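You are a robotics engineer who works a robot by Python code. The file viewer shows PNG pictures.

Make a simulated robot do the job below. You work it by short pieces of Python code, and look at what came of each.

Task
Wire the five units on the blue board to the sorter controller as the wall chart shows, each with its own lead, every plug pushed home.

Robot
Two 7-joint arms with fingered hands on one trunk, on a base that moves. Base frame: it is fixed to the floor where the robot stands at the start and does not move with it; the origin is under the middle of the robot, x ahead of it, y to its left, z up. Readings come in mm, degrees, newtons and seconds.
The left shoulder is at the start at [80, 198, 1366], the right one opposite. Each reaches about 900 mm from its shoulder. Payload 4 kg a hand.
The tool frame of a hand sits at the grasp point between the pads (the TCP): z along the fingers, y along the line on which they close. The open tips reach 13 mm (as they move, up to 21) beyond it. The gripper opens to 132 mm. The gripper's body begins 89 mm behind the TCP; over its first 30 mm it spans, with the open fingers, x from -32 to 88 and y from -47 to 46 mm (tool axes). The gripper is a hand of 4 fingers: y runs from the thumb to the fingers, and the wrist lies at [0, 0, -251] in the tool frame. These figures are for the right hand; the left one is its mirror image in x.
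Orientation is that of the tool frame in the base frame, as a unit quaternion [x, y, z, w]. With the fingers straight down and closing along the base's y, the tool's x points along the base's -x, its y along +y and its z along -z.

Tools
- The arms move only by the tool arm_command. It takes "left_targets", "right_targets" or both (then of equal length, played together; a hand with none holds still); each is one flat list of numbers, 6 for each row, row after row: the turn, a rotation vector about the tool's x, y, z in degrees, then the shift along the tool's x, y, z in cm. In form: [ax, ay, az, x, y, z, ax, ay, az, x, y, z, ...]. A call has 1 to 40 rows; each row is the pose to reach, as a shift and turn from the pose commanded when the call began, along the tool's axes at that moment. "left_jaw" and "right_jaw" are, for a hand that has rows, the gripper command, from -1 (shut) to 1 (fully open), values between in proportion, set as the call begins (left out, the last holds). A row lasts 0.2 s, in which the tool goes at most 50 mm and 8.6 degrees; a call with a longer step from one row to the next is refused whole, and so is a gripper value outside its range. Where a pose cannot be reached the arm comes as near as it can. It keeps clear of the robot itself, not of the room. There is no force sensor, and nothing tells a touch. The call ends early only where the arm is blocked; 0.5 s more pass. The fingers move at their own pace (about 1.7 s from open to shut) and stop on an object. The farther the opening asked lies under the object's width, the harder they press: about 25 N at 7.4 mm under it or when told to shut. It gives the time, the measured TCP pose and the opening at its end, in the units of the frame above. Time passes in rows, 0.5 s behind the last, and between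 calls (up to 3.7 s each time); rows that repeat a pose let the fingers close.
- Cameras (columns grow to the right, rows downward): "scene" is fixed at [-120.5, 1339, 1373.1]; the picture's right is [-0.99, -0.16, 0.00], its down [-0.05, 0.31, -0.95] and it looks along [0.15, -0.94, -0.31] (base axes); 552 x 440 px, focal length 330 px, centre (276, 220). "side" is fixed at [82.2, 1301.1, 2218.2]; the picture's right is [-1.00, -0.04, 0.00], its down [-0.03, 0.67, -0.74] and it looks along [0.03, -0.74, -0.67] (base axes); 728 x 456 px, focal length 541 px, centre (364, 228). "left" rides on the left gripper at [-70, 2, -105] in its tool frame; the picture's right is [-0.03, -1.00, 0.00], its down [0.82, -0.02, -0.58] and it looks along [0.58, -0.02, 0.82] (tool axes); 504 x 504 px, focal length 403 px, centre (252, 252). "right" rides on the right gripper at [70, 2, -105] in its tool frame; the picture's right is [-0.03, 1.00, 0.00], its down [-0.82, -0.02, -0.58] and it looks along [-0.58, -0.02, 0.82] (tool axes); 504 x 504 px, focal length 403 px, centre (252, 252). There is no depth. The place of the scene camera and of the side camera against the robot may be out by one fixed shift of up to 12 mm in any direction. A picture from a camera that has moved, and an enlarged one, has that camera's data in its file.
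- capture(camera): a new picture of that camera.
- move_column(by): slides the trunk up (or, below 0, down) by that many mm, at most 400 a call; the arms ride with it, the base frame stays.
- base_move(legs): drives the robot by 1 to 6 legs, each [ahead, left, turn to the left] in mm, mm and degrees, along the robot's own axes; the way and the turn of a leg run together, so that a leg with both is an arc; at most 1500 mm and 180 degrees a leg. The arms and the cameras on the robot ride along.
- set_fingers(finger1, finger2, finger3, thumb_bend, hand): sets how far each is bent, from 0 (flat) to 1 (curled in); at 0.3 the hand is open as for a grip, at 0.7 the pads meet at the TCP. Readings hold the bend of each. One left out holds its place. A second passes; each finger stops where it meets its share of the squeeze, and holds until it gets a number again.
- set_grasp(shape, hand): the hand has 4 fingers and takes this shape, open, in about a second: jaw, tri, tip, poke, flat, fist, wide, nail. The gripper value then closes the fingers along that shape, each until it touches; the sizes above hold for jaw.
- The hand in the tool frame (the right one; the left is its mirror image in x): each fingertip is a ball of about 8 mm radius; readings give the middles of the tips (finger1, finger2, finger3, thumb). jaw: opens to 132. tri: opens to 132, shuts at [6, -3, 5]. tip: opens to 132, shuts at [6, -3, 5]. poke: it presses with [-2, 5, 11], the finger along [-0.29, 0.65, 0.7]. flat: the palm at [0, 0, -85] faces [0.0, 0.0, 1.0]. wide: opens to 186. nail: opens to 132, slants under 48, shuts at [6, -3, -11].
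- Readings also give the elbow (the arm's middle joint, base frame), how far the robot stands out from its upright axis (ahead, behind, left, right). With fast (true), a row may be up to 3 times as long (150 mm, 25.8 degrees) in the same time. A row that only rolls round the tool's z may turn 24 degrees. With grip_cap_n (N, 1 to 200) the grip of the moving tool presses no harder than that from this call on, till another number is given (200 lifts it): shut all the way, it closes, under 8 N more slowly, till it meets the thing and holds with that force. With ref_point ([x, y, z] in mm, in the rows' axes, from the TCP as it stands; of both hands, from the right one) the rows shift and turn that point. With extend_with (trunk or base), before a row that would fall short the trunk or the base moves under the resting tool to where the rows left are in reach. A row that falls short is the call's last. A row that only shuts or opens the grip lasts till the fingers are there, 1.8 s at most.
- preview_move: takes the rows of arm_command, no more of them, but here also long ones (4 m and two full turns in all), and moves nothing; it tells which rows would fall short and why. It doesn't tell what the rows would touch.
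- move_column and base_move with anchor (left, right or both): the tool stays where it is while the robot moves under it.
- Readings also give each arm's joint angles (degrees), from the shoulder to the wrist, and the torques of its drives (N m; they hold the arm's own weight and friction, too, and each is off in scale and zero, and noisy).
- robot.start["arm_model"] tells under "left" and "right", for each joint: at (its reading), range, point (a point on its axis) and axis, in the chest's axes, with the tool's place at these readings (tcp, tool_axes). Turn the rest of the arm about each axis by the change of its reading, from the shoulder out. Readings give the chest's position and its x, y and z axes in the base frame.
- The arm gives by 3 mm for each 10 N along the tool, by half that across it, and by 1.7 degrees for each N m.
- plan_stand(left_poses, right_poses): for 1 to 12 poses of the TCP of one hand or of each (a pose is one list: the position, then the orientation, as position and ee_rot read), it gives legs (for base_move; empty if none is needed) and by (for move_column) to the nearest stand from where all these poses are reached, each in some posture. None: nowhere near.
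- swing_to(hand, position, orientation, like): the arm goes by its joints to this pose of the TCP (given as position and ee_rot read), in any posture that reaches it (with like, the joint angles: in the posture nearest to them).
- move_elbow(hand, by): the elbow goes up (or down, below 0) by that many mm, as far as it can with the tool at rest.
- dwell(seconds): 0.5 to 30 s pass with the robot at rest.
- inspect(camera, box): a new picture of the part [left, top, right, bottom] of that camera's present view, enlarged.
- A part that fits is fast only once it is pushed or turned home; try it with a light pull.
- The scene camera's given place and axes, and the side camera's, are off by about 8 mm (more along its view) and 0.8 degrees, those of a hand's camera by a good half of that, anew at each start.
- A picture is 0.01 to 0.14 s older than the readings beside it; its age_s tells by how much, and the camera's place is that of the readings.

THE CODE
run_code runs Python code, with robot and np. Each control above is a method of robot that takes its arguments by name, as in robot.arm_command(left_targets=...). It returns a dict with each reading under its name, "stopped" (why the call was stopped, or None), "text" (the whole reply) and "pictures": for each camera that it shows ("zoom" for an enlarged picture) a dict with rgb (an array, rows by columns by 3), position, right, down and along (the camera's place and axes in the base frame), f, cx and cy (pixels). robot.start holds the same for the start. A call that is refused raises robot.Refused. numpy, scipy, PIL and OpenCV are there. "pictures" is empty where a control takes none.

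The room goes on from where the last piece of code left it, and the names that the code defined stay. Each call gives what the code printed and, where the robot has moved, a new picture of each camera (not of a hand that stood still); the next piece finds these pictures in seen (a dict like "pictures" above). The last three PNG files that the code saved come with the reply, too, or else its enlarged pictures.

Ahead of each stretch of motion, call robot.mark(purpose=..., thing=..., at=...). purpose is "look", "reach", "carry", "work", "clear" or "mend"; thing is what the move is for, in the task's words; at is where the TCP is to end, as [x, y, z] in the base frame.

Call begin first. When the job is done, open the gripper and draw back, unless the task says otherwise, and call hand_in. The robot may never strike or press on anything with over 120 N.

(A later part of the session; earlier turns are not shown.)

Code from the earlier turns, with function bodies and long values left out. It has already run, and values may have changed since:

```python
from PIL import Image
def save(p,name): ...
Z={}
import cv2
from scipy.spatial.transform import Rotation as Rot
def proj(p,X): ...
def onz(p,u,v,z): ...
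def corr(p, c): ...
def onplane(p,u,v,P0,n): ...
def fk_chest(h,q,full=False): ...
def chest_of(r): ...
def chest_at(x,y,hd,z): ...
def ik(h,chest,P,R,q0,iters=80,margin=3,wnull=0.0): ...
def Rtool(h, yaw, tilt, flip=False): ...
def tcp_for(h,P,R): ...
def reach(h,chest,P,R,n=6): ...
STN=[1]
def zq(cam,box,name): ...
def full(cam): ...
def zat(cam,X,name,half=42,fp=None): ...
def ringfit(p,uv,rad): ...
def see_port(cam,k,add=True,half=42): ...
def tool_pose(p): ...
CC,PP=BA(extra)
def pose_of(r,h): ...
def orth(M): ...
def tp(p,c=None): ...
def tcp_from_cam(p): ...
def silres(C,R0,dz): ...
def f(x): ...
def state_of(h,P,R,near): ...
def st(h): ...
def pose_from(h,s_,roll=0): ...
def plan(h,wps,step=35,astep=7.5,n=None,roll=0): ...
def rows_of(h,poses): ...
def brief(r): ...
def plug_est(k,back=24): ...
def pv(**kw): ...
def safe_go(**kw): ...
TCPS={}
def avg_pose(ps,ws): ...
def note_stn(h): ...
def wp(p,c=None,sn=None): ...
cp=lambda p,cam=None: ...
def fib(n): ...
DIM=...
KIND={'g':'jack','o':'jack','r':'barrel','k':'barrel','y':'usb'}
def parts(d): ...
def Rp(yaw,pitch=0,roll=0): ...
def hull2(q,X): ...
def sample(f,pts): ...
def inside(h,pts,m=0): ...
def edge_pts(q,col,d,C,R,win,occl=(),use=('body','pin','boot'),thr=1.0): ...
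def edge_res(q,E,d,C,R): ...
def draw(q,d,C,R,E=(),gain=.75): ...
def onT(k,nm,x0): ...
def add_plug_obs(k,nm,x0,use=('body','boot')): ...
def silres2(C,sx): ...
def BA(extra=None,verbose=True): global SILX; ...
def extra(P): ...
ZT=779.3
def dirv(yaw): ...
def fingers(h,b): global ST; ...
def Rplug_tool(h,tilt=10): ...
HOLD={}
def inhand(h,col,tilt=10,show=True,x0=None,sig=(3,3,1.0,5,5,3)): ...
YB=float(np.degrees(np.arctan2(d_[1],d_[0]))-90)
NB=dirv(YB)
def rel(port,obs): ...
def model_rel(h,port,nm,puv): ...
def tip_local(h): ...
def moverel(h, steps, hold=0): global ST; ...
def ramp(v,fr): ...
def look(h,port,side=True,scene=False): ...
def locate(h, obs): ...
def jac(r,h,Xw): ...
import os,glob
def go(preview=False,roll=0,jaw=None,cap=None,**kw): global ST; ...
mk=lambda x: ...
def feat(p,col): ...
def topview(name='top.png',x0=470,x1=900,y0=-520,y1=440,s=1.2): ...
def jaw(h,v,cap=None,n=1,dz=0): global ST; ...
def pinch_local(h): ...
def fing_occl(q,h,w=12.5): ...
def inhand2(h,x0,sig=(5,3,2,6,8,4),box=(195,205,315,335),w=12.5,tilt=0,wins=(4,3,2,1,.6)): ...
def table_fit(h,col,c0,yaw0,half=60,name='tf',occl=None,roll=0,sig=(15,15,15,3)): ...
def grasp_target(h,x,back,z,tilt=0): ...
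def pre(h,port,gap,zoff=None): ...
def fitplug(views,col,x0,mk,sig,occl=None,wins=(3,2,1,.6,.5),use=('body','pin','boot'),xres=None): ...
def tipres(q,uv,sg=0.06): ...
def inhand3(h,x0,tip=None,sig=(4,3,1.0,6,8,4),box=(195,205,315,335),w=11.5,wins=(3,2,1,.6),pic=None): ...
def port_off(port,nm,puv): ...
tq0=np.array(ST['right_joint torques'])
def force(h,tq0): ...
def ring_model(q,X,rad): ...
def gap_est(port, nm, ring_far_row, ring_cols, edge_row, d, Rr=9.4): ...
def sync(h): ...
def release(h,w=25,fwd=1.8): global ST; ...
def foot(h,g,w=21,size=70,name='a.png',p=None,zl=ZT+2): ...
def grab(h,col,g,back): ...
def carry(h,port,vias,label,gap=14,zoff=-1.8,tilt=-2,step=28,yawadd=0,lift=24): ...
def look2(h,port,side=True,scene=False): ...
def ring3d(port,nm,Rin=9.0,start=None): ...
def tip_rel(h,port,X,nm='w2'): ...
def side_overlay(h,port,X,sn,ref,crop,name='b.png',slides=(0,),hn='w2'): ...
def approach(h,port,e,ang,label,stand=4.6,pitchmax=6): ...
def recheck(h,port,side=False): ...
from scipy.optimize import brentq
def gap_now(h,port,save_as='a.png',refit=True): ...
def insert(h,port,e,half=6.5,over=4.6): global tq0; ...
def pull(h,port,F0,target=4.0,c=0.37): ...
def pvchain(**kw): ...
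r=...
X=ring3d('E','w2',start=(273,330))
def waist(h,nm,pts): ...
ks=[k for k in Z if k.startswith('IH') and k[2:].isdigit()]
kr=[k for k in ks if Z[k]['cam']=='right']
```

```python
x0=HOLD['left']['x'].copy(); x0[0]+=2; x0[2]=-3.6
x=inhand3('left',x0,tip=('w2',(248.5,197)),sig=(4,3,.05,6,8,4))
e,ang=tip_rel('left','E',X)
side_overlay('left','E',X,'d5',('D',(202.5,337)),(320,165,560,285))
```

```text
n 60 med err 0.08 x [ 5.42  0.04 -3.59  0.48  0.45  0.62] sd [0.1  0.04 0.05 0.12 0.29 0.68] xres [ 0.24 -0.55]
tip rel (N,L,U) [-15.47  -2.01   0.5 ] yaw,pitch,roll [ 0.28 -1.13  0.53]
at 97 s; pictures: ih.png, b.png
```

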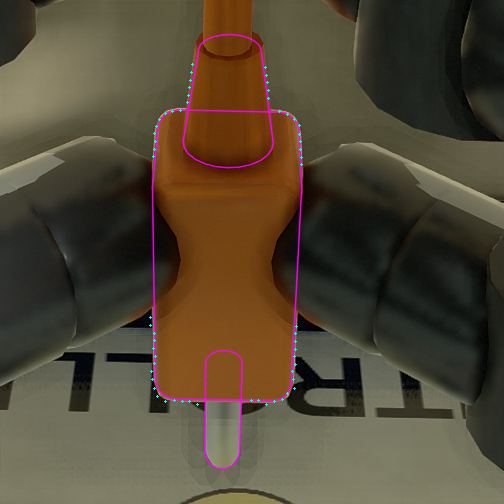

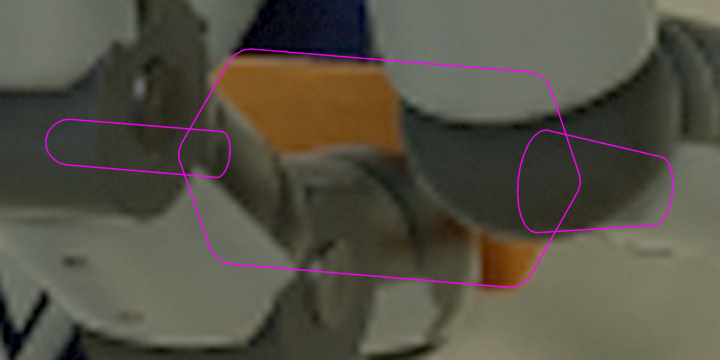

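```python
r=approach('left','E',np.array([-15.3,-2.0,0.15]),ang,'orange lead plug into port E')
X,e,ang=recheck('left','E',side=True)
side_overlay('left','E',X,'d5',('D',(202.5,337)),(280,165,520,285))
```

```text
t 97.7 stopped None meas-cmd (N,L,U) [0.14 0.09 0.79] tips [[17.9, 10.4, 5.1], [17.6, -12.1, 5.1]] tq [1.8, 16.67, 12.3, 6.28, 0.0, 0.06, 0.05]
ring n 112 err 0.039 centre px [263.07 271.1 ] vs map (N,L,U) [ 0.9   1.72 -1.15]
tip rel (N,L,U) [-4.58  0.15  0.29] yaw,pitch,roll [-0.2  -0.43  0.91]
at 98 s; pictures: scene, left, side, a.png, b.png
```

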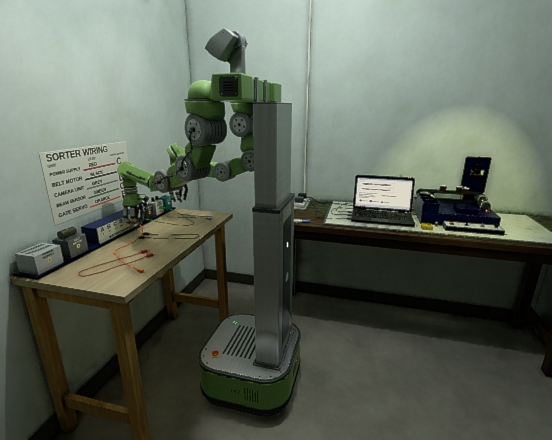

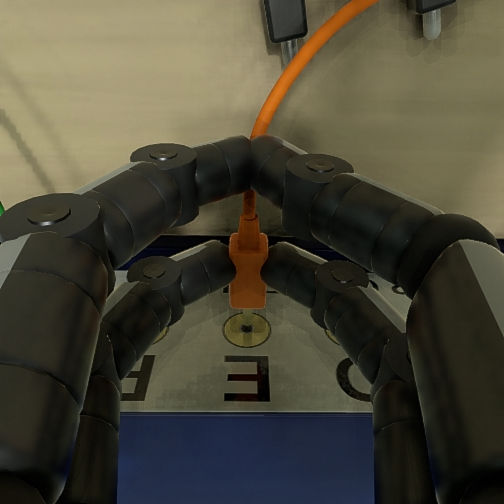

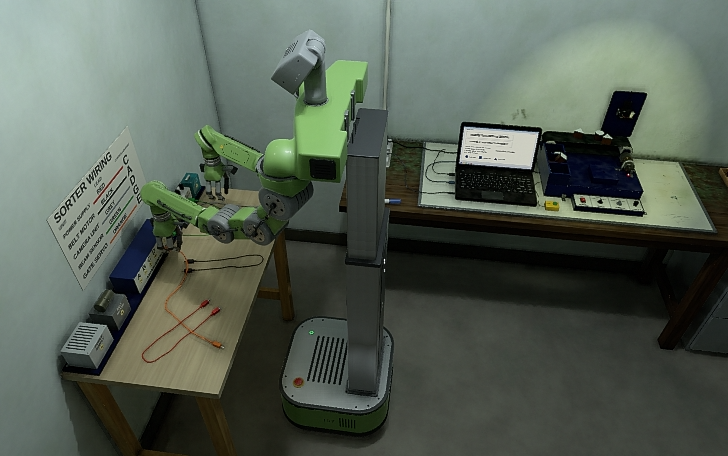

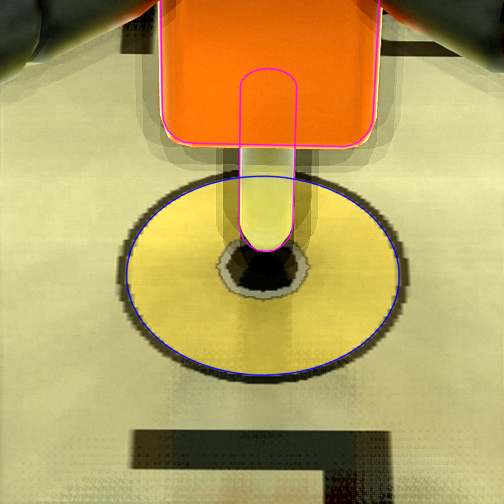

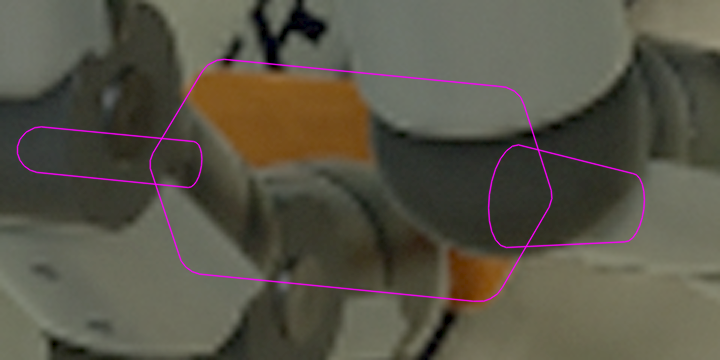

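```python
def gap_now(h,port,save_as='a.png',refit=True):
    note_stn(h); H=HOLD[h]; d=H['d']
    if refit: inhand3(h,H['x'],sig=(6,3,.05,6,.7,4),wins=(5,3,2,1,.6))
    a=zat(h,PP[port]-3*NB,'w2',42); X=ring3d(port,'w2'); q=wp(a); P,R=TCPS[h,STN[0]]
    row=proj(q,parts(d)['body']@(R@H['R']).T+P+R@H['C'])[:,1].max(); Rb=Rp(YB)
    gp=brentq(lambda g_:proj(q,parts(d)['body']@Rb.T+X-NB*(g_+d['L']/2))[:,1].max()-row,-10,30)
    print('GAP',round(gp,2)); tip_rel(h,port,X)
    im=a['rgb'].astype(float); lo,hi=np.percentile(im,(1,99)); q['rgb']=np.clip((im-lo)/(hi-lo)*255,0,255).astype(np.uint8)
    im=draw(q,d,P+R@H['C'],R@H['R'],gain=.9); cv2.polylines(im,[np.round(ring_model(q,X,9)*8-4).astype(np.int32)],True,(0,0,255),1,cv2.LINE_AA,3)
    Image.fromarray(im).save(save_as)
    if os.path.exists('ih.png'): os.remove('ih.png')
    return gp
gp=insert('left','E',np.array([-4.4,0.15,-0.1]))
```

```text
t 98.9 stopped None meas-cmd (N,L,U) [-1.6  -1.56  1.29] tips [[17.9, 10.4, 5.1], [17.6, -12.1, 5.1]] tq [2.14, 18.46, 12.64, 6.52, -0.08, -0.61, 0.08]
force by hand (N,L,U) [ 3.57 -0.92 -1.68]
n 56 med err 0.11 x [ 5.66  0.2  -3.58 -0.17  1.09 -0.82] sd [0.12 0.06 0.05 0.23 0.64 0.96] xres []
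ring n 83 err 0.038 centre px [260.98 285.04] vs map (N,L,U) [ 0.96  0.73 -1.17]
GAP 8.27
tip rel (N,L,U) [ 3.12 -0.53  0.53] yaw,pitch,roll [-0.87  0.19 -0.63]
t 100.5 stopped None meas-cmd (N,L,U) [-5.38 -0.46  1.31] tips [[17.9, 10.4, 5.1], [17.6, -12.1, 5.1]] tq [4.34, 22.75, 14.91, 8.51, -0.87, -3.14, 0.1]
force by hand (N,L,U) [15.93 -1.93 -5.33]
n 57 med err 0.1 x [ 5.04  0.39 -3.57  1.24  1.74  1.34] sd [0.11 0.06 0.05 0.27 0.65 0.95] xres []
ring n 56 err 0.05 centre px [275.51 296.48] vs map (N,L,U) [ 1.53  1.59 -0.89]
GAP 0.49
tip rel (N,L,U) [10.88  0.23  0.63] yaw,pitch,roll [0.67 0.51 1.57]
at 101 s; pictures: scene, left, side, a.png
```

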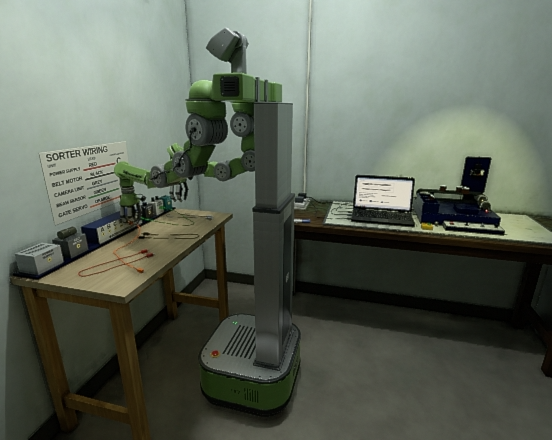

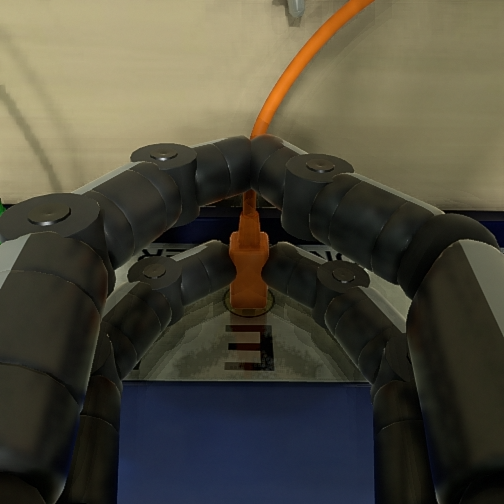

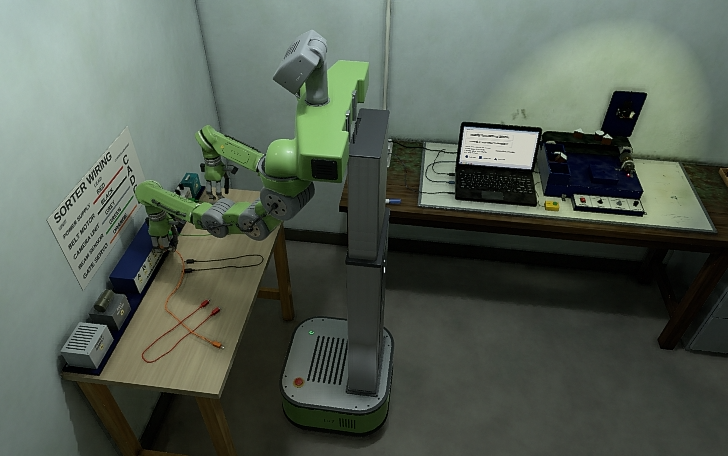

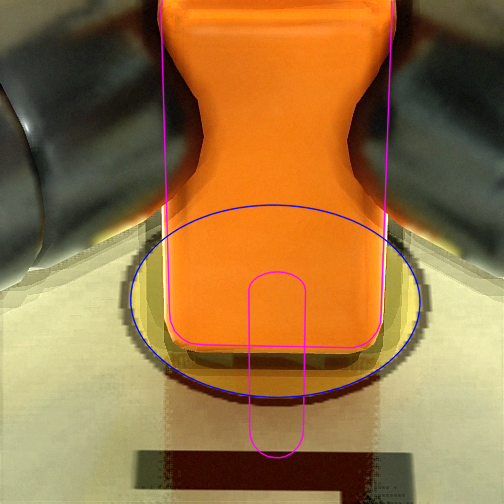

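```python
F,gp=pull('left','E',15.9,c=0.35)
```

```text
t 101.3 stopped None meas-cmd (N,L,U) [ 1.52 -1.18  2.09] tips [[17.9, 10.4, 5.1], [17.6, -12.1, 5.1]] tq [1.63, 17.97, 12.67, 6.5, -0.11, -0.3, 0.03]
force by hand (N,L,U) [ 1.84 -0.32 -0.42]
n 58 med err 0.11 x [ 5.51  0.41 -3.56  0.64  2.45  2.39] sd [0.11 0.06 0.05 0.27 0.64 0.87] xres []
ring n 58 err 0.042 centre px [265.82 306.09] vs map (N,L,U) [ 2.08  0.96 -0.72]
GAP 0.14
tip rel (N,L,U) [10.54  0.18  1.57] yaw,pitch,roll [-0.05  1.63  2.59]
at 101 s; pictures: scene, side, a.png
```

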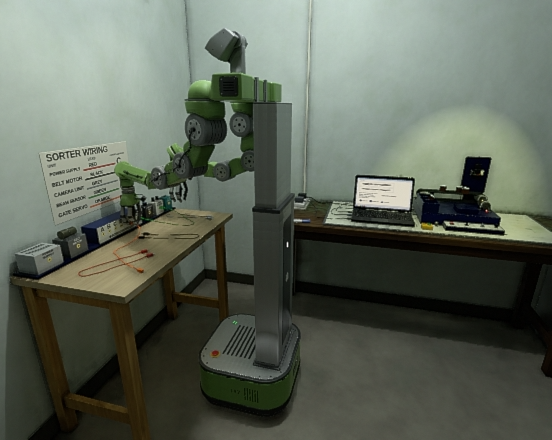

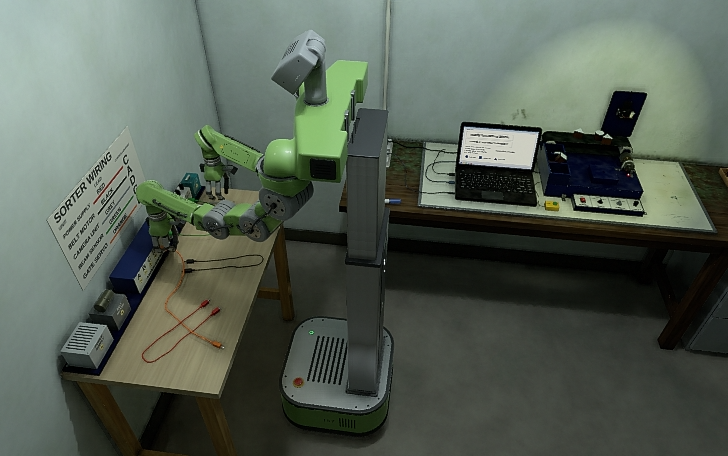

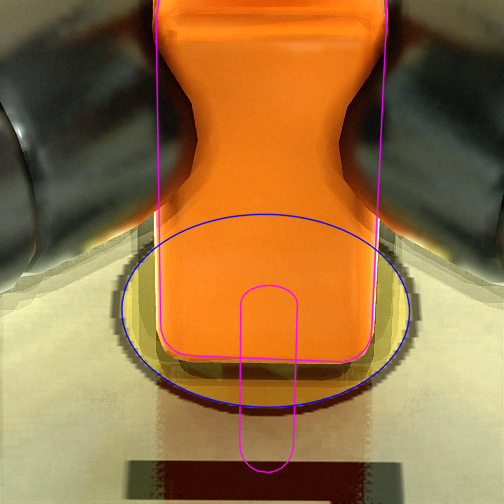

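```python
r=moverel('left',[(-1,0,0),(-1.8,0,0)]); F=force('left',tq0); gp=gap_now('left','E')
```

```text
t 101.8 stopped None meas-cmd (N,L,U) [ 3.02 -1.1   2.39] tips [[17.9, 10.4, 5.1], [17.6, -12.1, 5.1]] tq [2.0, 16.58, 11.59, 5.71, 0.0, 0.63, 0.1]
force by hand (N,L,U) [-3.18  1.22  1.26]
n 60 med err 0.05 x [ 5.62  0.26 -3.55 -0.17  2.89  1.24] sd [0.11 0.06 0.05 0.22 0.65 0.82] xres []
ring n 60 err 0.04 centre px [265.03 306.83] vs map (N,L,U) [ 2.    1.01 -0.61]
GAP 0.07
tip rel (N,L,U) [10.44 -0.29  1.92] yaw,pitch,roll [-0.97  2.17  1.43]
at 102 s; pictures: scene, side, a.png
```

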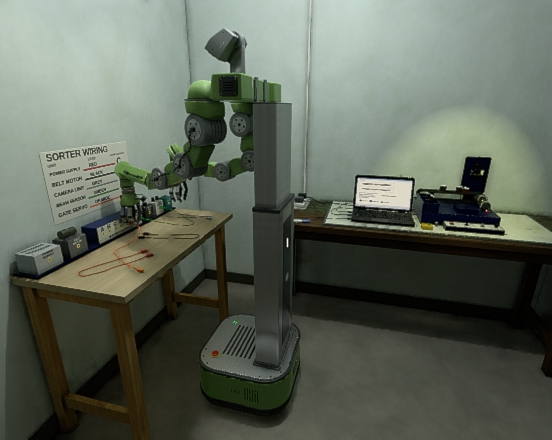

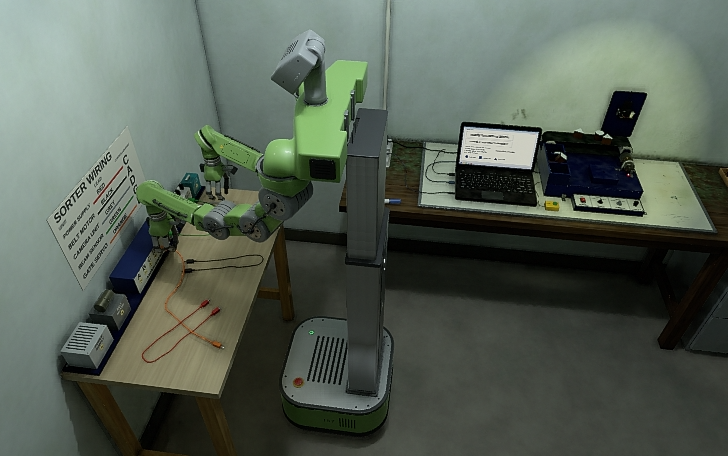

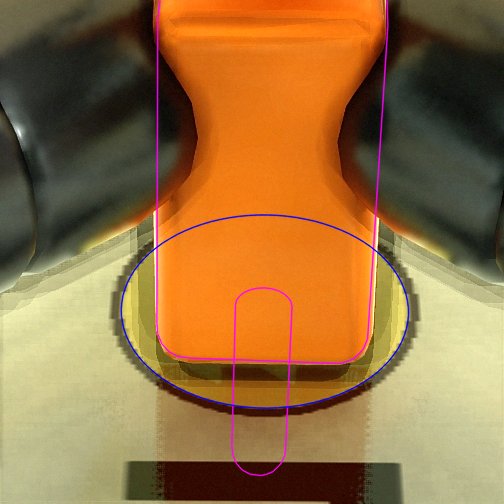

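```python
def top_fit(col,c0,yaw0,cam='side',half=16,name='tv'):
    full(cam); a=zat(cam,[c0[0],c0[1],ZT+6],name,half); q=wp(a); d=DIM[KIND[col]]; zc=ZT+d['H']/2
    mk=lambda x:(d,np.array([x[0],x[1],zc]),Rp(x[2]))
    x,ims=fitplug([q],col,[c0[0],c0[1],yaw0],mk,np.array([15,15,20.]),wins=(8,6,4,3,2,1),use=('body','boot'))
    Image.fromarray(ims[0]).save(name+'.png'); return x
c,yw=plug_est('r1',back=25); print(c,yw); xs=top_fit('r',c,yw)
robot.mark(purpose='clear',thing='orange lead plug in port E',at=[800,-82,880])
r=release('left',fwd=1.5)
yw=xs[2]+360; g=np.array([xs[0],xs[1],0])-4*dirv(yw); s0=st('left')
W=[[s0[0]-10,s0[1]+1,s0[2]+30,s0[3],0],[750,10,880,320,0],[g[0]+12,g[1]-8,845,yw+10,0],[g[0],g[1],822,yw,0]]
if r['left_gripper_width']>20:
    robot.mark(purpose='reach',thing='red lead plug',at=[round(v) for v in pose_from('left',W[-1])[0]])
    r=safe_go(left=dict(wps=W,step=32))
    note_stn('left'); x=table_fit('left','r',xs[:2],yw)
```

```text
[646.4  130.78 788.3 ] -126.13621057099466
n 112 med err 0.06 x [ 646.27  129.83 -126.39] sd [0.04 0.05 0.17] xres []
t 102.9 w 25.9 [[-18.4, 19.1, 4.9], [19.5, 21.3, 5.2], [17.5, -20.9, 4.9], [-18.1, -20.5, 4.3]] tq [1.75, 17.92, 11.98, 5.94, -0.01, 0.04, 0.09]
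20 rows t 107.9 stopped None
left meas [648.93 132.99 823.33 233.59   0.1 ] cmd [648.64 133.05 822.   233.61   0.  ] q [2.8, -35.6, 74.5, 61.4, 136.5, 124.6, -76.7] tq [1.25, 5.3, 11.74, 6.43, -0.15, 0.07, 0.12] 
  w 25.3 jaw [[-18.4, 19.1, 4.9], [19.5, 21.3, 5.2], [17.7, -20.9, 5.1], [-18.1, -20.5, 4.3]]
n 102 med err 0.04 x [645.81 130.22 233.01   0.79] sd [0.07 0.09 0.15 0.57] xres []
at 108 s; pictures: scene, left, side, tv.png, tf.png
```

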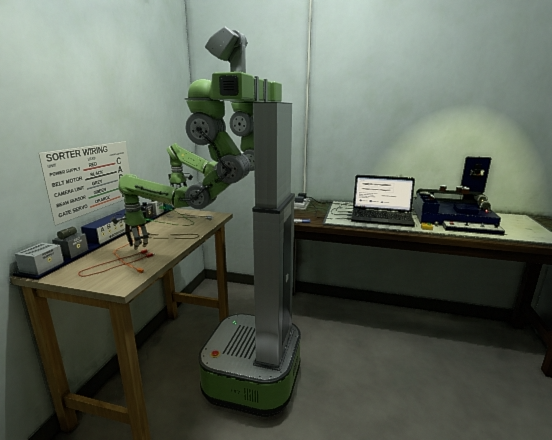

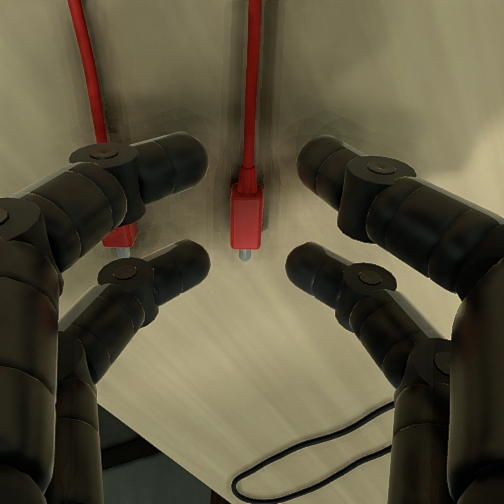

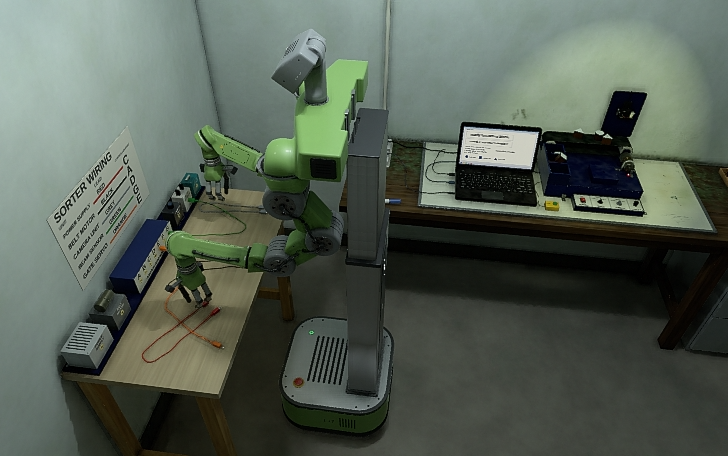

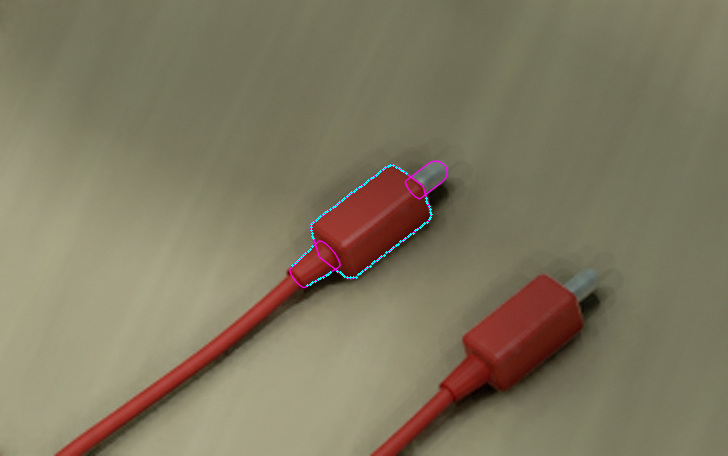

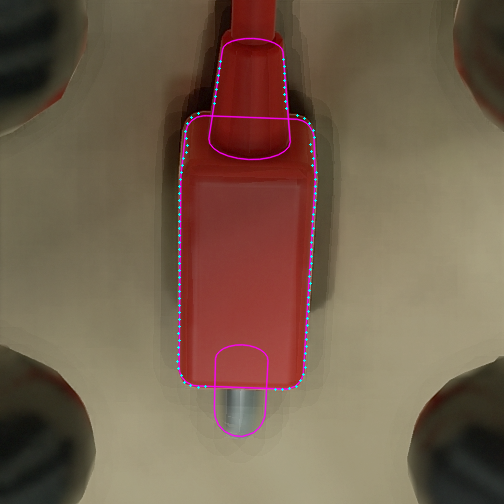

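```python
g=grasp_target('left',x,4.5,788.5)
x=grab('left','r',g,4.5)
if abs(x[0]-4.5)<2.5 and abs(x[3])<5:
    r=carry('left','pow',[[700,200,890,275,0],[790,320,875,335,0]],'red lead plug to the power supply',yawadd=360,zoff=-3.2,tilt=-1)
    if r: look2('left','pow',side=True,scene=True)
```

```text
target [648.37 134.03 788.5 ] cmd-meas [-0.14  0.21  0.  ]
6 rows t 109.3 stopped None
left meas [648.08 133.2  789.23 233.08   0.1 ] cmd [648.37 134.03 788.5  233.01   0.  ] q [2.8, -32.9, 68.7, 60.5, 140.1, 118.5, -73.8] tq [1.75, 5.52, 11.25, 6.73, 0.05, -0.05, 0.04] 
  w 25.3 jaw [[-18.4, 19.1, 4.9], [19.5, 21.3, 5.2], [17.7, -20.9, 5.1], [-18.1, -20.5, 4.3]]
t 110.8 [647.98 133.19 789.35 233.08   0.15] w 0.7 [0.72, 0.68, 0.68, 0.72] [[-17.3, 4.2, 4.8], [18.3, 11.6, 4.5], [17.3, -11.4, 5.5], [-18.6, -4.8, 4.0]] tq [1.48, 6.06, 11.23, 6.39, -0.04, -0.07, 0.15]
n 67 med err 0.08 x [ 4.03 -0.44 -3.53 -0.13  1.2  -0.21] sd [0.41 0.07 0.55 0.22 1.8  0.98] xres []
21 rows t 115.8 stopped None
left meas [860.13 351.53 834.05 354.27  -0.81] cmd [860.04 351.35 832.51 354.44  -1.  ] q [25.3, 33.2, 23.3, 38.3, 140.3, 117.1, 25.7] tq [1.27, 16.83, 12.41, 6.46, 0.04, -0.02, 0.03] 
  w 0.6 jaw [[-17.3, 4.2, 4.8], [18.0, 11.9, 5.6], [17.3, -11.4, 5.5], [-18.6, -4.8, 4.0]]
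at 116 s; pictures: scene, left, side, a.png, b.png, c.png
```

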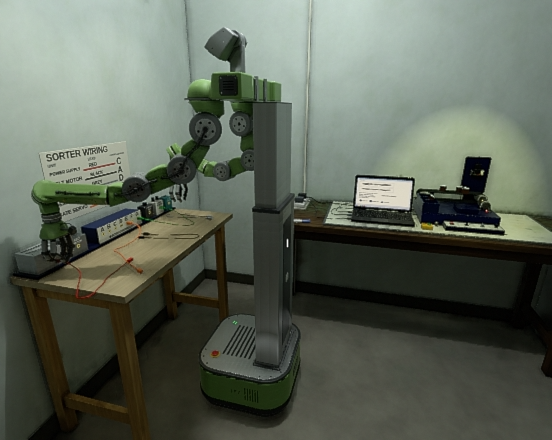

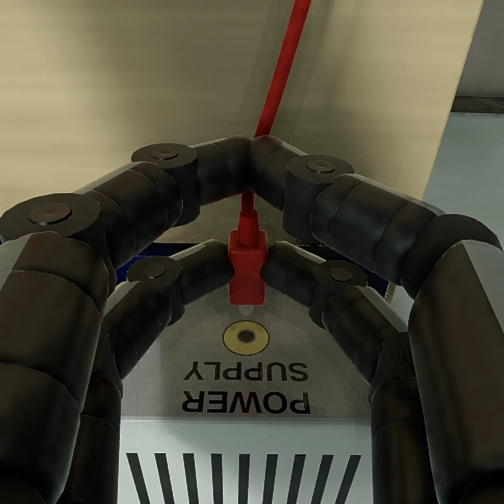

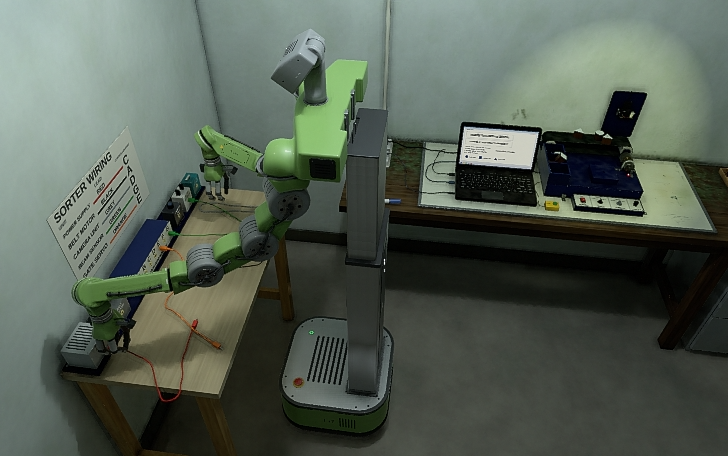

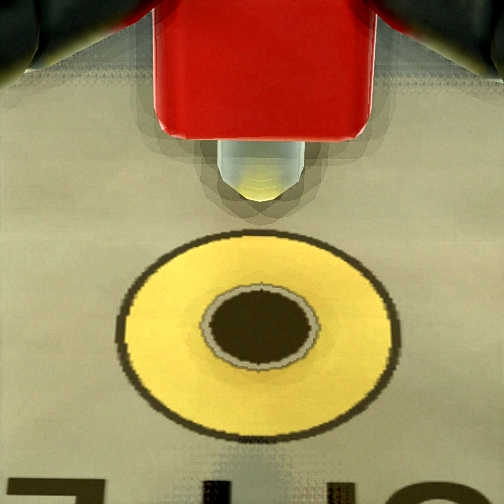

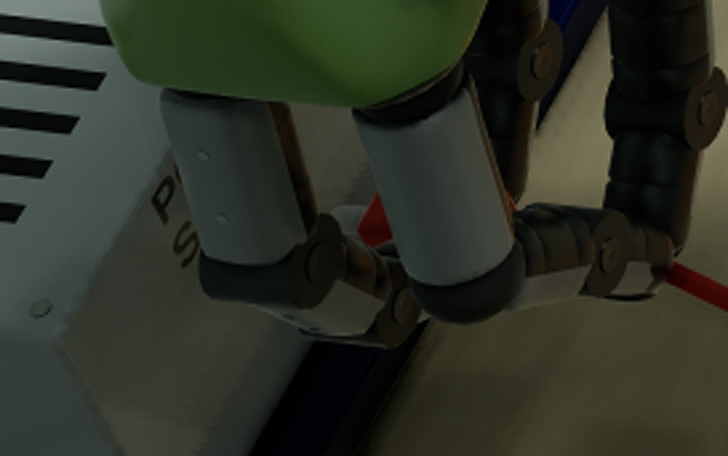

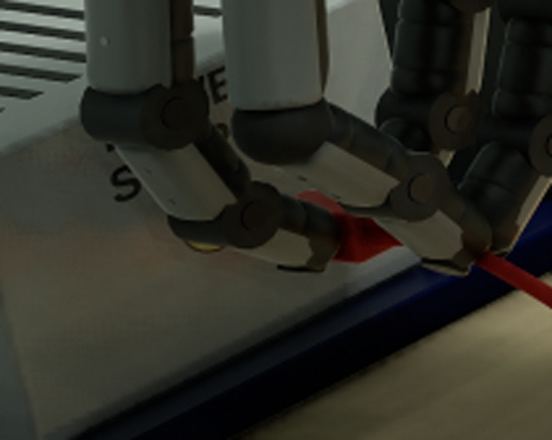

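```python
def auto_waist(h,nm,col):
    p=Z[nm]; f=feat(p,col); q=tp(p); c_=proj(q,[pinch_local(h)[0],HOLD[h]['x'][1],2.0]); u0,v0=int(c_[0]),int(c_[1])
    rows=np.arange(v0-45,v0+45); Ls=[];Rs=[]
    for v in rows:
        g=np.gradient(f[v]); l=u0-95+np.argmax(g[u0-95:u0-20]); r_=u0+20+np.argmin(g[u0+20:u0+95]); Ls.append(l);Rs.append(r_)
    out=[]
    for arr,sg in((np.array(Ls,float),-1),(np.array(Rs,float),1)):
        a=arr*sg; a=np.convolve(np.pad(a,3,'edge'),np.ones(7)/7,'valid'); m=a<a.min()+9; wt=(a.min()+9-a)*m
        out.append((a.min()*sg,(rows*wt).sum()/wt.sum()))
    print('waist px',np.round(out,1).tolist()); return waist(h,nm,out)
auto_waist('left','IH40','o'); auto_waist('right','IH31','g'); auto_waist('right','IH21','g')
a=zq('left',[195,205,315,335],f'IH{STN[0]}'); w=auto_waist('left',f'IH{STN[0]}','r')
x=inhand3('left',HOLD['left']['x'],tip=('w2',(261,201)),sig=(4,3,1.5,6,8,4),pic=f'IH{STN[0]}')
X=ring3d('pow','w2',start=(259,331)); e,ang=tip_rel('left','pow',X)
```

```text
waist px [[177.4, 251.9], [273.4, 258.5]]
waist [[18.    4.24  3.19]
 [18.   -4.02  2.55]]
waist px [[207.0, 259.8], [297.4, 257.7]]
waist [[-18.    -3.49   1.69]
 [-18.     4.78   1.78]]
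waist px [[193.7, 266.8], [290.6, 263.6]]
waist [[-18.    -4.68   0.71]
 [-18.     4.13   0.93]]
waist px [[172.9, 256.9], [271.3, 262.2]]
waist [[18.    4.61  2.48]
 [18.   -3.83  2.05]]
n 56 med err 0.07 x [ 4.05 -0.36 -3.67  0.35 -0.37 -0.37] sd [0.41 0.03 0.55 0.13 0.59 0.75] xres [ 0.08 -0.22]
ring n 120 err 0.033 centre px [258.71 331.38] vs map (N,L,U) [ 0.04  0.53 -0.1 ]
tip rel (N,L,U) [-16.59  -0.18   0.77] yaw,pitch,roll [ 0.27 -1.14 -0.2 ]
at 116 s; pictures: ih.png
```

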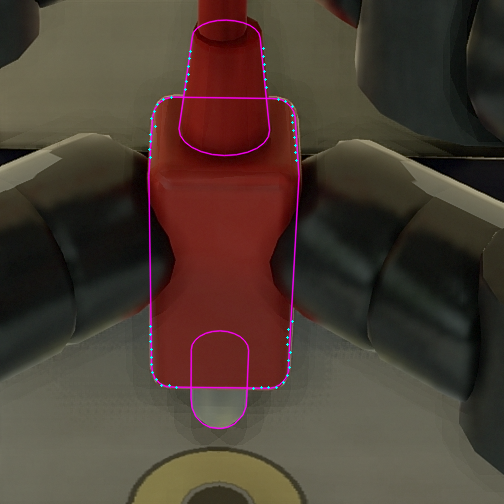

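```python
r=approach('left','pow',np.array([-16.7,-0.18,0.9]),ang,'red lead plug into the power supply',stand=5.5)
X,e,ang=recheck('left','pow',side=False)
```

```text
t 117.4 stopped None meas-cmd (N,L,U) [ 0.16 -1.3   1.64] tips [[18.0, 11.9, 5.6], [17.3, -11.4, 5.5]] tq [1.08, 17.37, 12.26, 6.34, -0.08, 0.19, 0.08]
ring n 99 err 0.03 centre px [271.79 288.9 ] vs map (N,L,U) [ 0.75  0.81 -0.43]
tip rel (N,L,U) [-6.01 -1.61  0.23] yaw,pitch,roll [ 0.25 -0.01 -0.37]
at 118 s; pictures: scene, left, side, a.png
```

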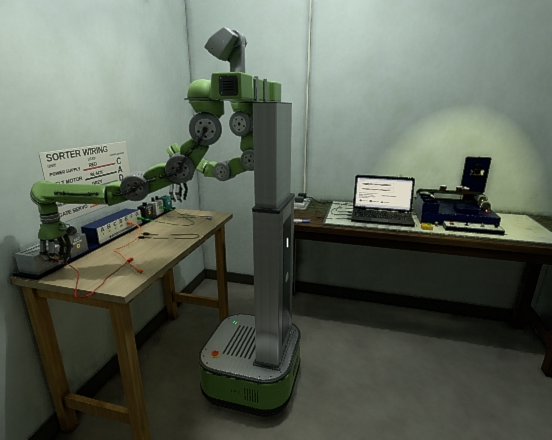

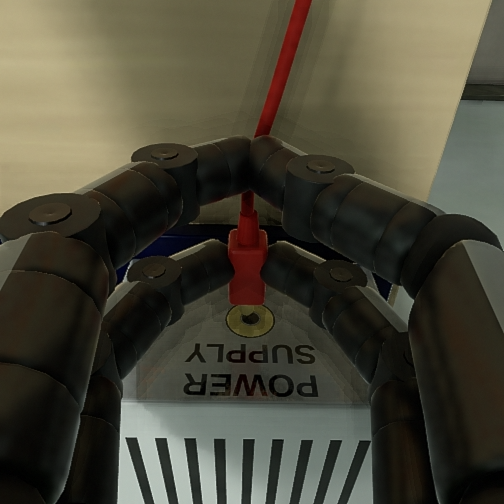

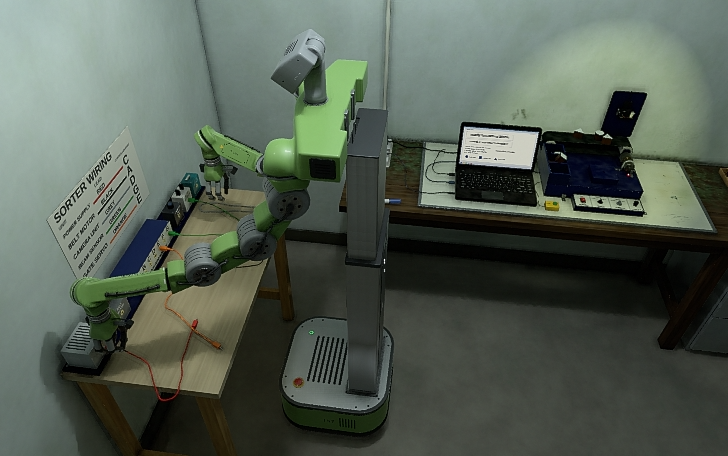

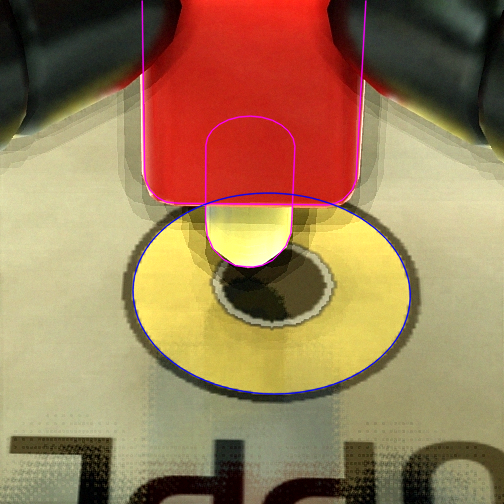

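```python
X,e,ang=recheck('left','pow',side=False)
gp=insert('left','pow',e+[0,0,.15],half=4.5)
```

```text
ring n 99 err 0.022 centre px [271.77 282.87] vs map (N,L,U) [ 0.7   0.76 -0.42]
tip rel (N,L,U) [-5.98 -1.6   0.2 ] yaw,pitch,roll [ 0.24 -0.01 -0.36]
t 118.7 stopped None meas-cmd (N,L,U) [-2.34 -2.21  2.11] tips [[18.0, 12.5, 5.6], [17.3, -11.4, 5.5]] tq [-0.59, 20.1, 13.03, 7.16, 0.59, -0.7, 0.15]
force by hand (N,L,U) [ 7.73  0.51 -3.21]
n 57 med err 0.1 x [ 3.97 -0.37 -3.66  1.4   0.07  2.44] sd [0.12 0.06 0.05 0.24 0.64 0.98] xres []
ring n 82 err 0.033 centre px [252.49 285.04] vs map (N,L,U) [-0.03 -0.09 -0.06]
GAP 6.68
tip rel (N,L,U) [-0.17  0.48  0.12] yaw,pitch,roll [1.3  0.3  2.34]
HALT
at 119 s; pictures: scene, left, side, a.png
```

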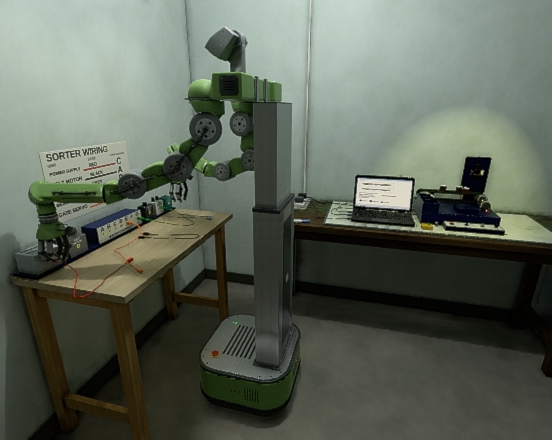

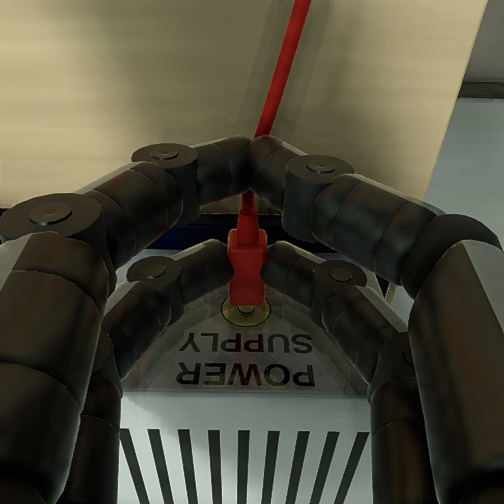

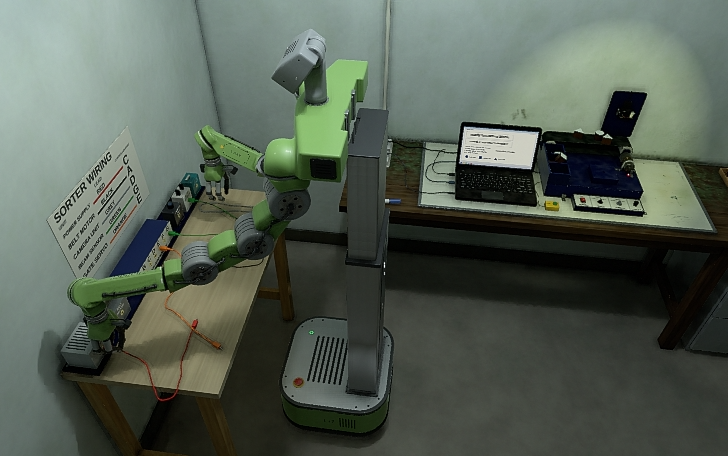

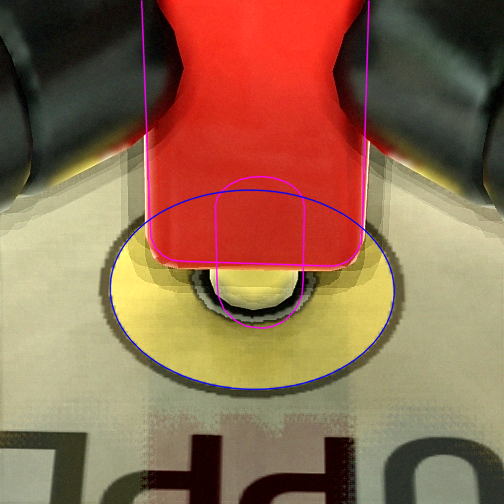

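```python
r=moverel('left',[(2.3,0,0),(4.6,0,0),(7,0,0),(9.2,0,0)]); F=force('left',tq0); gp=gap_now('left','pow')
```

```text
t 119.9 stopped None meas-cmd (N,L,U) [-4.62 -2.42  1.85] tips [[18.0, 12.5, 5.6], [17.3, -11.4, 5.5]] tq [-1.08, 22.66, 14.45, 8.22, 1.05, -1.51, 0.18]
force by hand (N,L,U) [13.59  1.22 -4.57]
n 58 med err 0.11 x [ 3.69 -0.6  -3.65  0.32  0.7   0.51] sd [0.11 0.06 0.05 0.25 0.63 0.84] xres []
ring n 57 err 0.042 centre px [245.22 286.38] vs map (N,L,U) [ 0.24 -0.25 -0.38]
GAP 0.4
tip rel (N,L,U) [6.   0.09 0.41] yaw,pitch,roll [0.23 0.71 0.4 ]
at 120 s; pictures: scene, left, side, a.png
```

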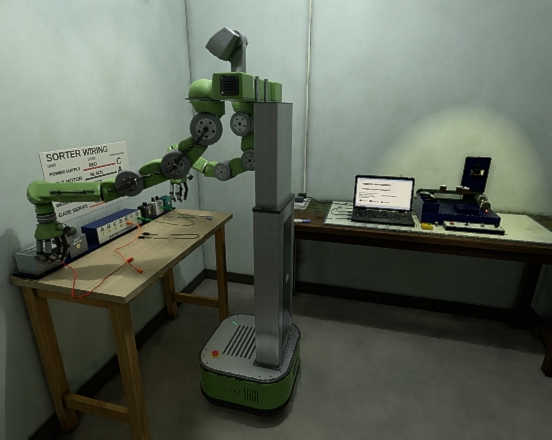

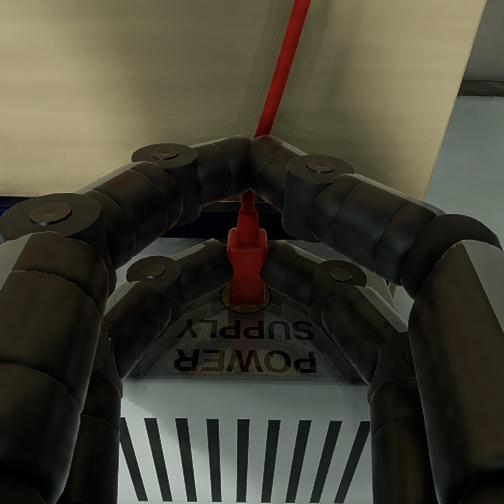

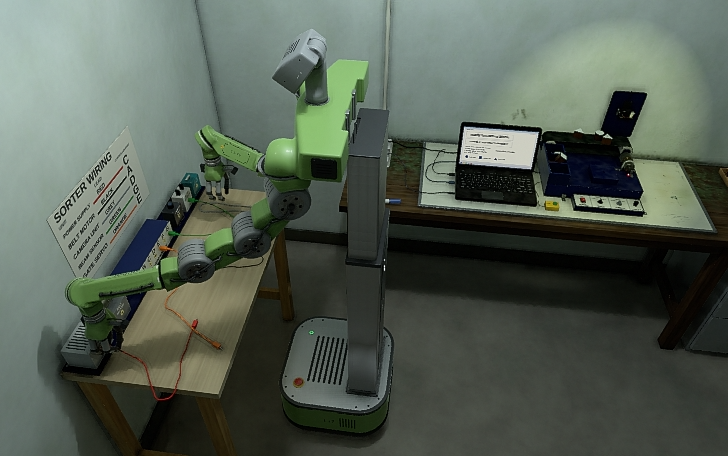

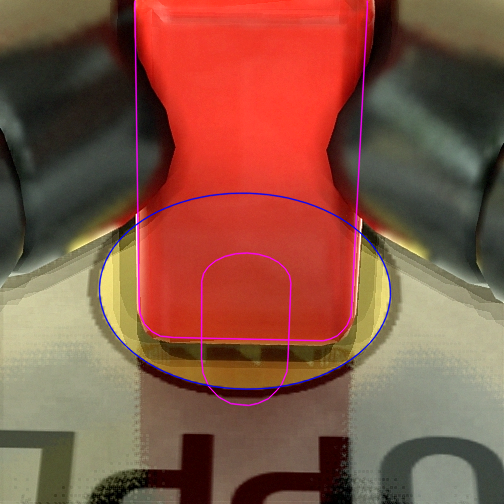

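```python
def pull(h,port,F0,target=4.5,c=0.41):
    n=(F0+target)*c
    r=moverel(h,[(-n*f,0,0) for f in(.45,.85,.97,1)]); F=force(h,tq0); gp=gap_now(h,port); return F,gp
F,gp=pull('left','pow',13.6)
full('side'); a=zat('side',[630,260,785],'x',32); save(a,'b.png'); full('scene'); a=zat('scene',[630,260,785],'x2',22); save(a,'c.png')
```

```text
t 120.7 stopped None meas-cmd (N,L,U) [ 2.69 -1.54  1.28] tips [[18.0, 12.5, 5.6], [17.3, -11.4, 5.5]] tq [2.72, 17.41, 11.94, 5.59, -0.41, 0.48, 0.09]
force by hand (N,L,U) [-3.15  0.22  0.98]
n 58 med err 0.09 x [ 4.2  -0.53 -3.65  0.46  1.04  0.17] sd [0.11 0.06 0.05 0.25 0.63 0.82] xres []
ring n 60 err 0.04 centre px [258.83 285.2 ] vs map (N,L,U) [ 0.7   0.34 -0.93]
GAP 0.32
tip rel (N,L,U) [5.77 0.09 0.95] yaw,pitch,roll [0.33 1.51 0.09]
at 121 s; pictures: scene, side, a.png, b.png, c.png
```

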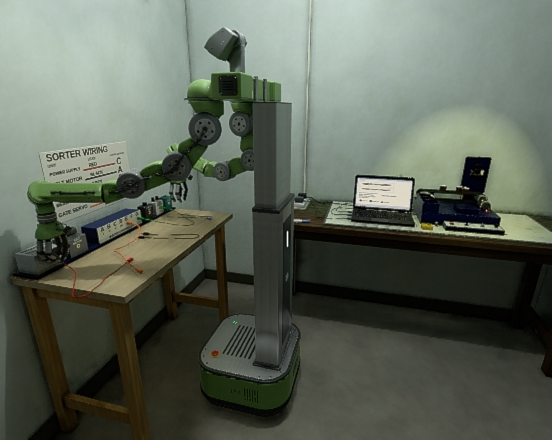

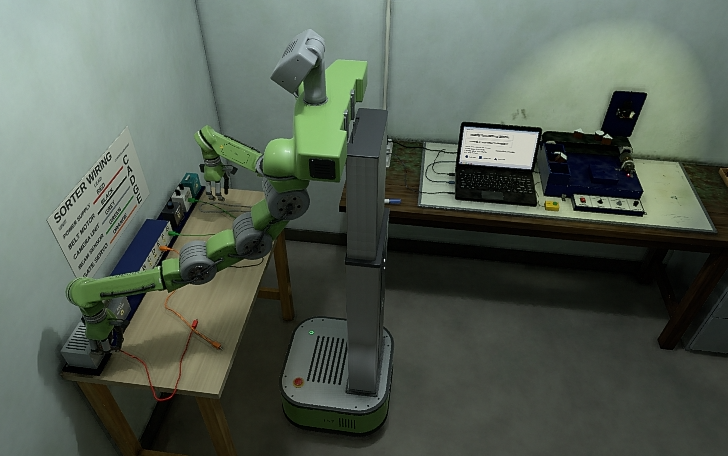

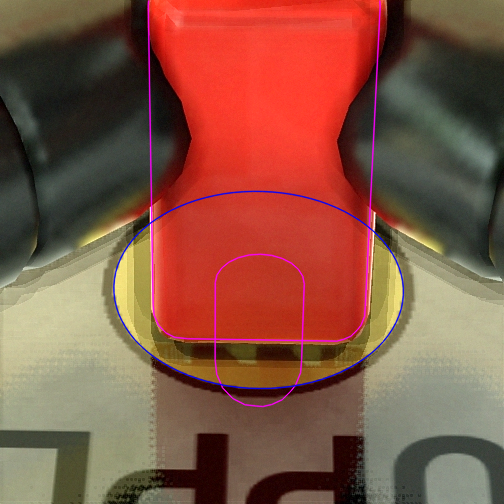

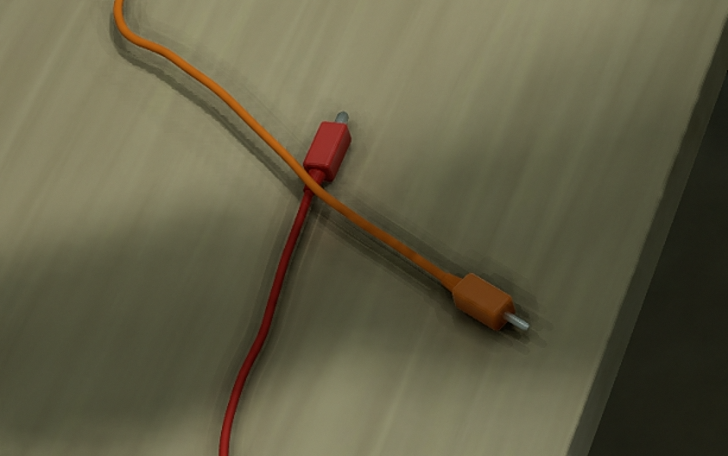

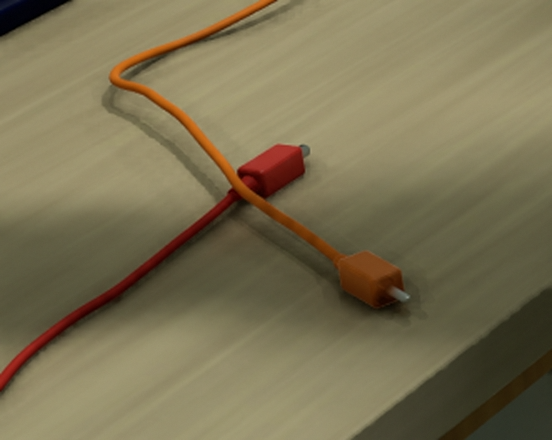

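```python
q=wp(Z['x']); c=onz(q,483,302,785.7); t_=onz(q,528,327,785.7); print(c,t_)
xo=top_fit('o',c,np.degrees(np.arctan2(*(t_-c)[[1,0]])))
g=np.array([xo[0],xo[1],788.5])-4.5*dirv(xo[2])
def P7(h,s_):
    P,R=pose_from(h,np.array(s_,float)); return [*map(float,P),*map(float,Rot.from_matrix(R).as_quat())]
r=robot.plan_stand(right_poses=[P7('right',[*g,xo[2],0]),P7('right',[g[0],g[1],870,xo[2],0])]); print(r['text'])
for hd,cz in [(-6,1200),(4,1300),(4,1250),(9,1300),(14,1300)]:
    ch=chest_at(216,-21,hd,cz); out=[]
    for s_ in ([*g,xo[2],0],[g[0],g[1],880,xo[2],0],[*(PP['gate']-17*NB+[0,0,3]),YB,-3]):
        P,R=pose_from('right',np.array(s_,float)); q_,ep,er=ik('right',ch,P,R,[-30,0,40,50,135,120,-40 if s_[3]>90 else 40],margin=3); out.append((np.round(q_).tolist(),round(ep,1)))
    print(hd,cz,out)
```

```text
[566.95 297.44 785.7 ] [544.07 309.82 785.7 ]
n 102 med err 0.07 x [566.9  297.36 150.71] sd [0.06 0.05 0.15] xres []
legs: [[0.0, 150.0, 0.0]]
by: -100.0
-6 1200 [([-65.0, 47.0, 21.0, 26.0, 142.0, 116.0, -41.0], np.float64(0.0)), ([-65.0, 48.0, 31.0, 27.0, 131.0, 134.0, -51.0], np.float64(0.0)), ([18.0, 36.0, 38.0, 31.0, 128.0, 136.0, 20.0], np.float64(0.0))]
4 1300 [([-57.0, 41.0, 16.0, 27.0, 149.0, 101.0, -31.0], np.float64(0.1)), ([-57.0, 35.0, 31.0, 32.0, 138.0, 122.0, -42.0], np.float64(0.0)), ([31.0, 27.0, 34.0, 33.0, 138.0, 120.0, 28.0], np.float64(0.1))]
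4 1250 [([-57.0, 36.0, 25.0, 31.0, 143.0, 113.0, -37.0], np.float64(0.0)), ([-57.0, 35.0, 37.0, 33.0, 132.0, 132.0, -48.0], np.float64(0.0)), ([31.0, 26.0, 41.0, 34.0, 131.0, 131.0, 21.0], np.float64(0.1))]
9 1300 [([-53.0, 34.0, 22.0, 32.0, 147.0, 106.0, -32.0], np.float64(0.0)), ([-53.0, 29.0, 36.0, 36.0, 136.0, 126.0, -43.0], np.float64(0.0)), ([37.0, 23.0, 38.0, 35.0, 137.0, 122.0, 25.0], np.float64(0.0))]
14 1300 [([-49.0, 27.0, 27.0, 36.0, 145.0, 110.0, -33.0], np.float64(0.2)), ([-49.0, 24.0, 40.0, 39.0, 134.0, 129.0, -44.0], np.float64(0.2)), ([44.0, 20.0, 40.0, 36.0, 136.0, 123.0, 23.0], np.float64(0.0))]
at 121 s; pictures: scene, side, tv.png
```

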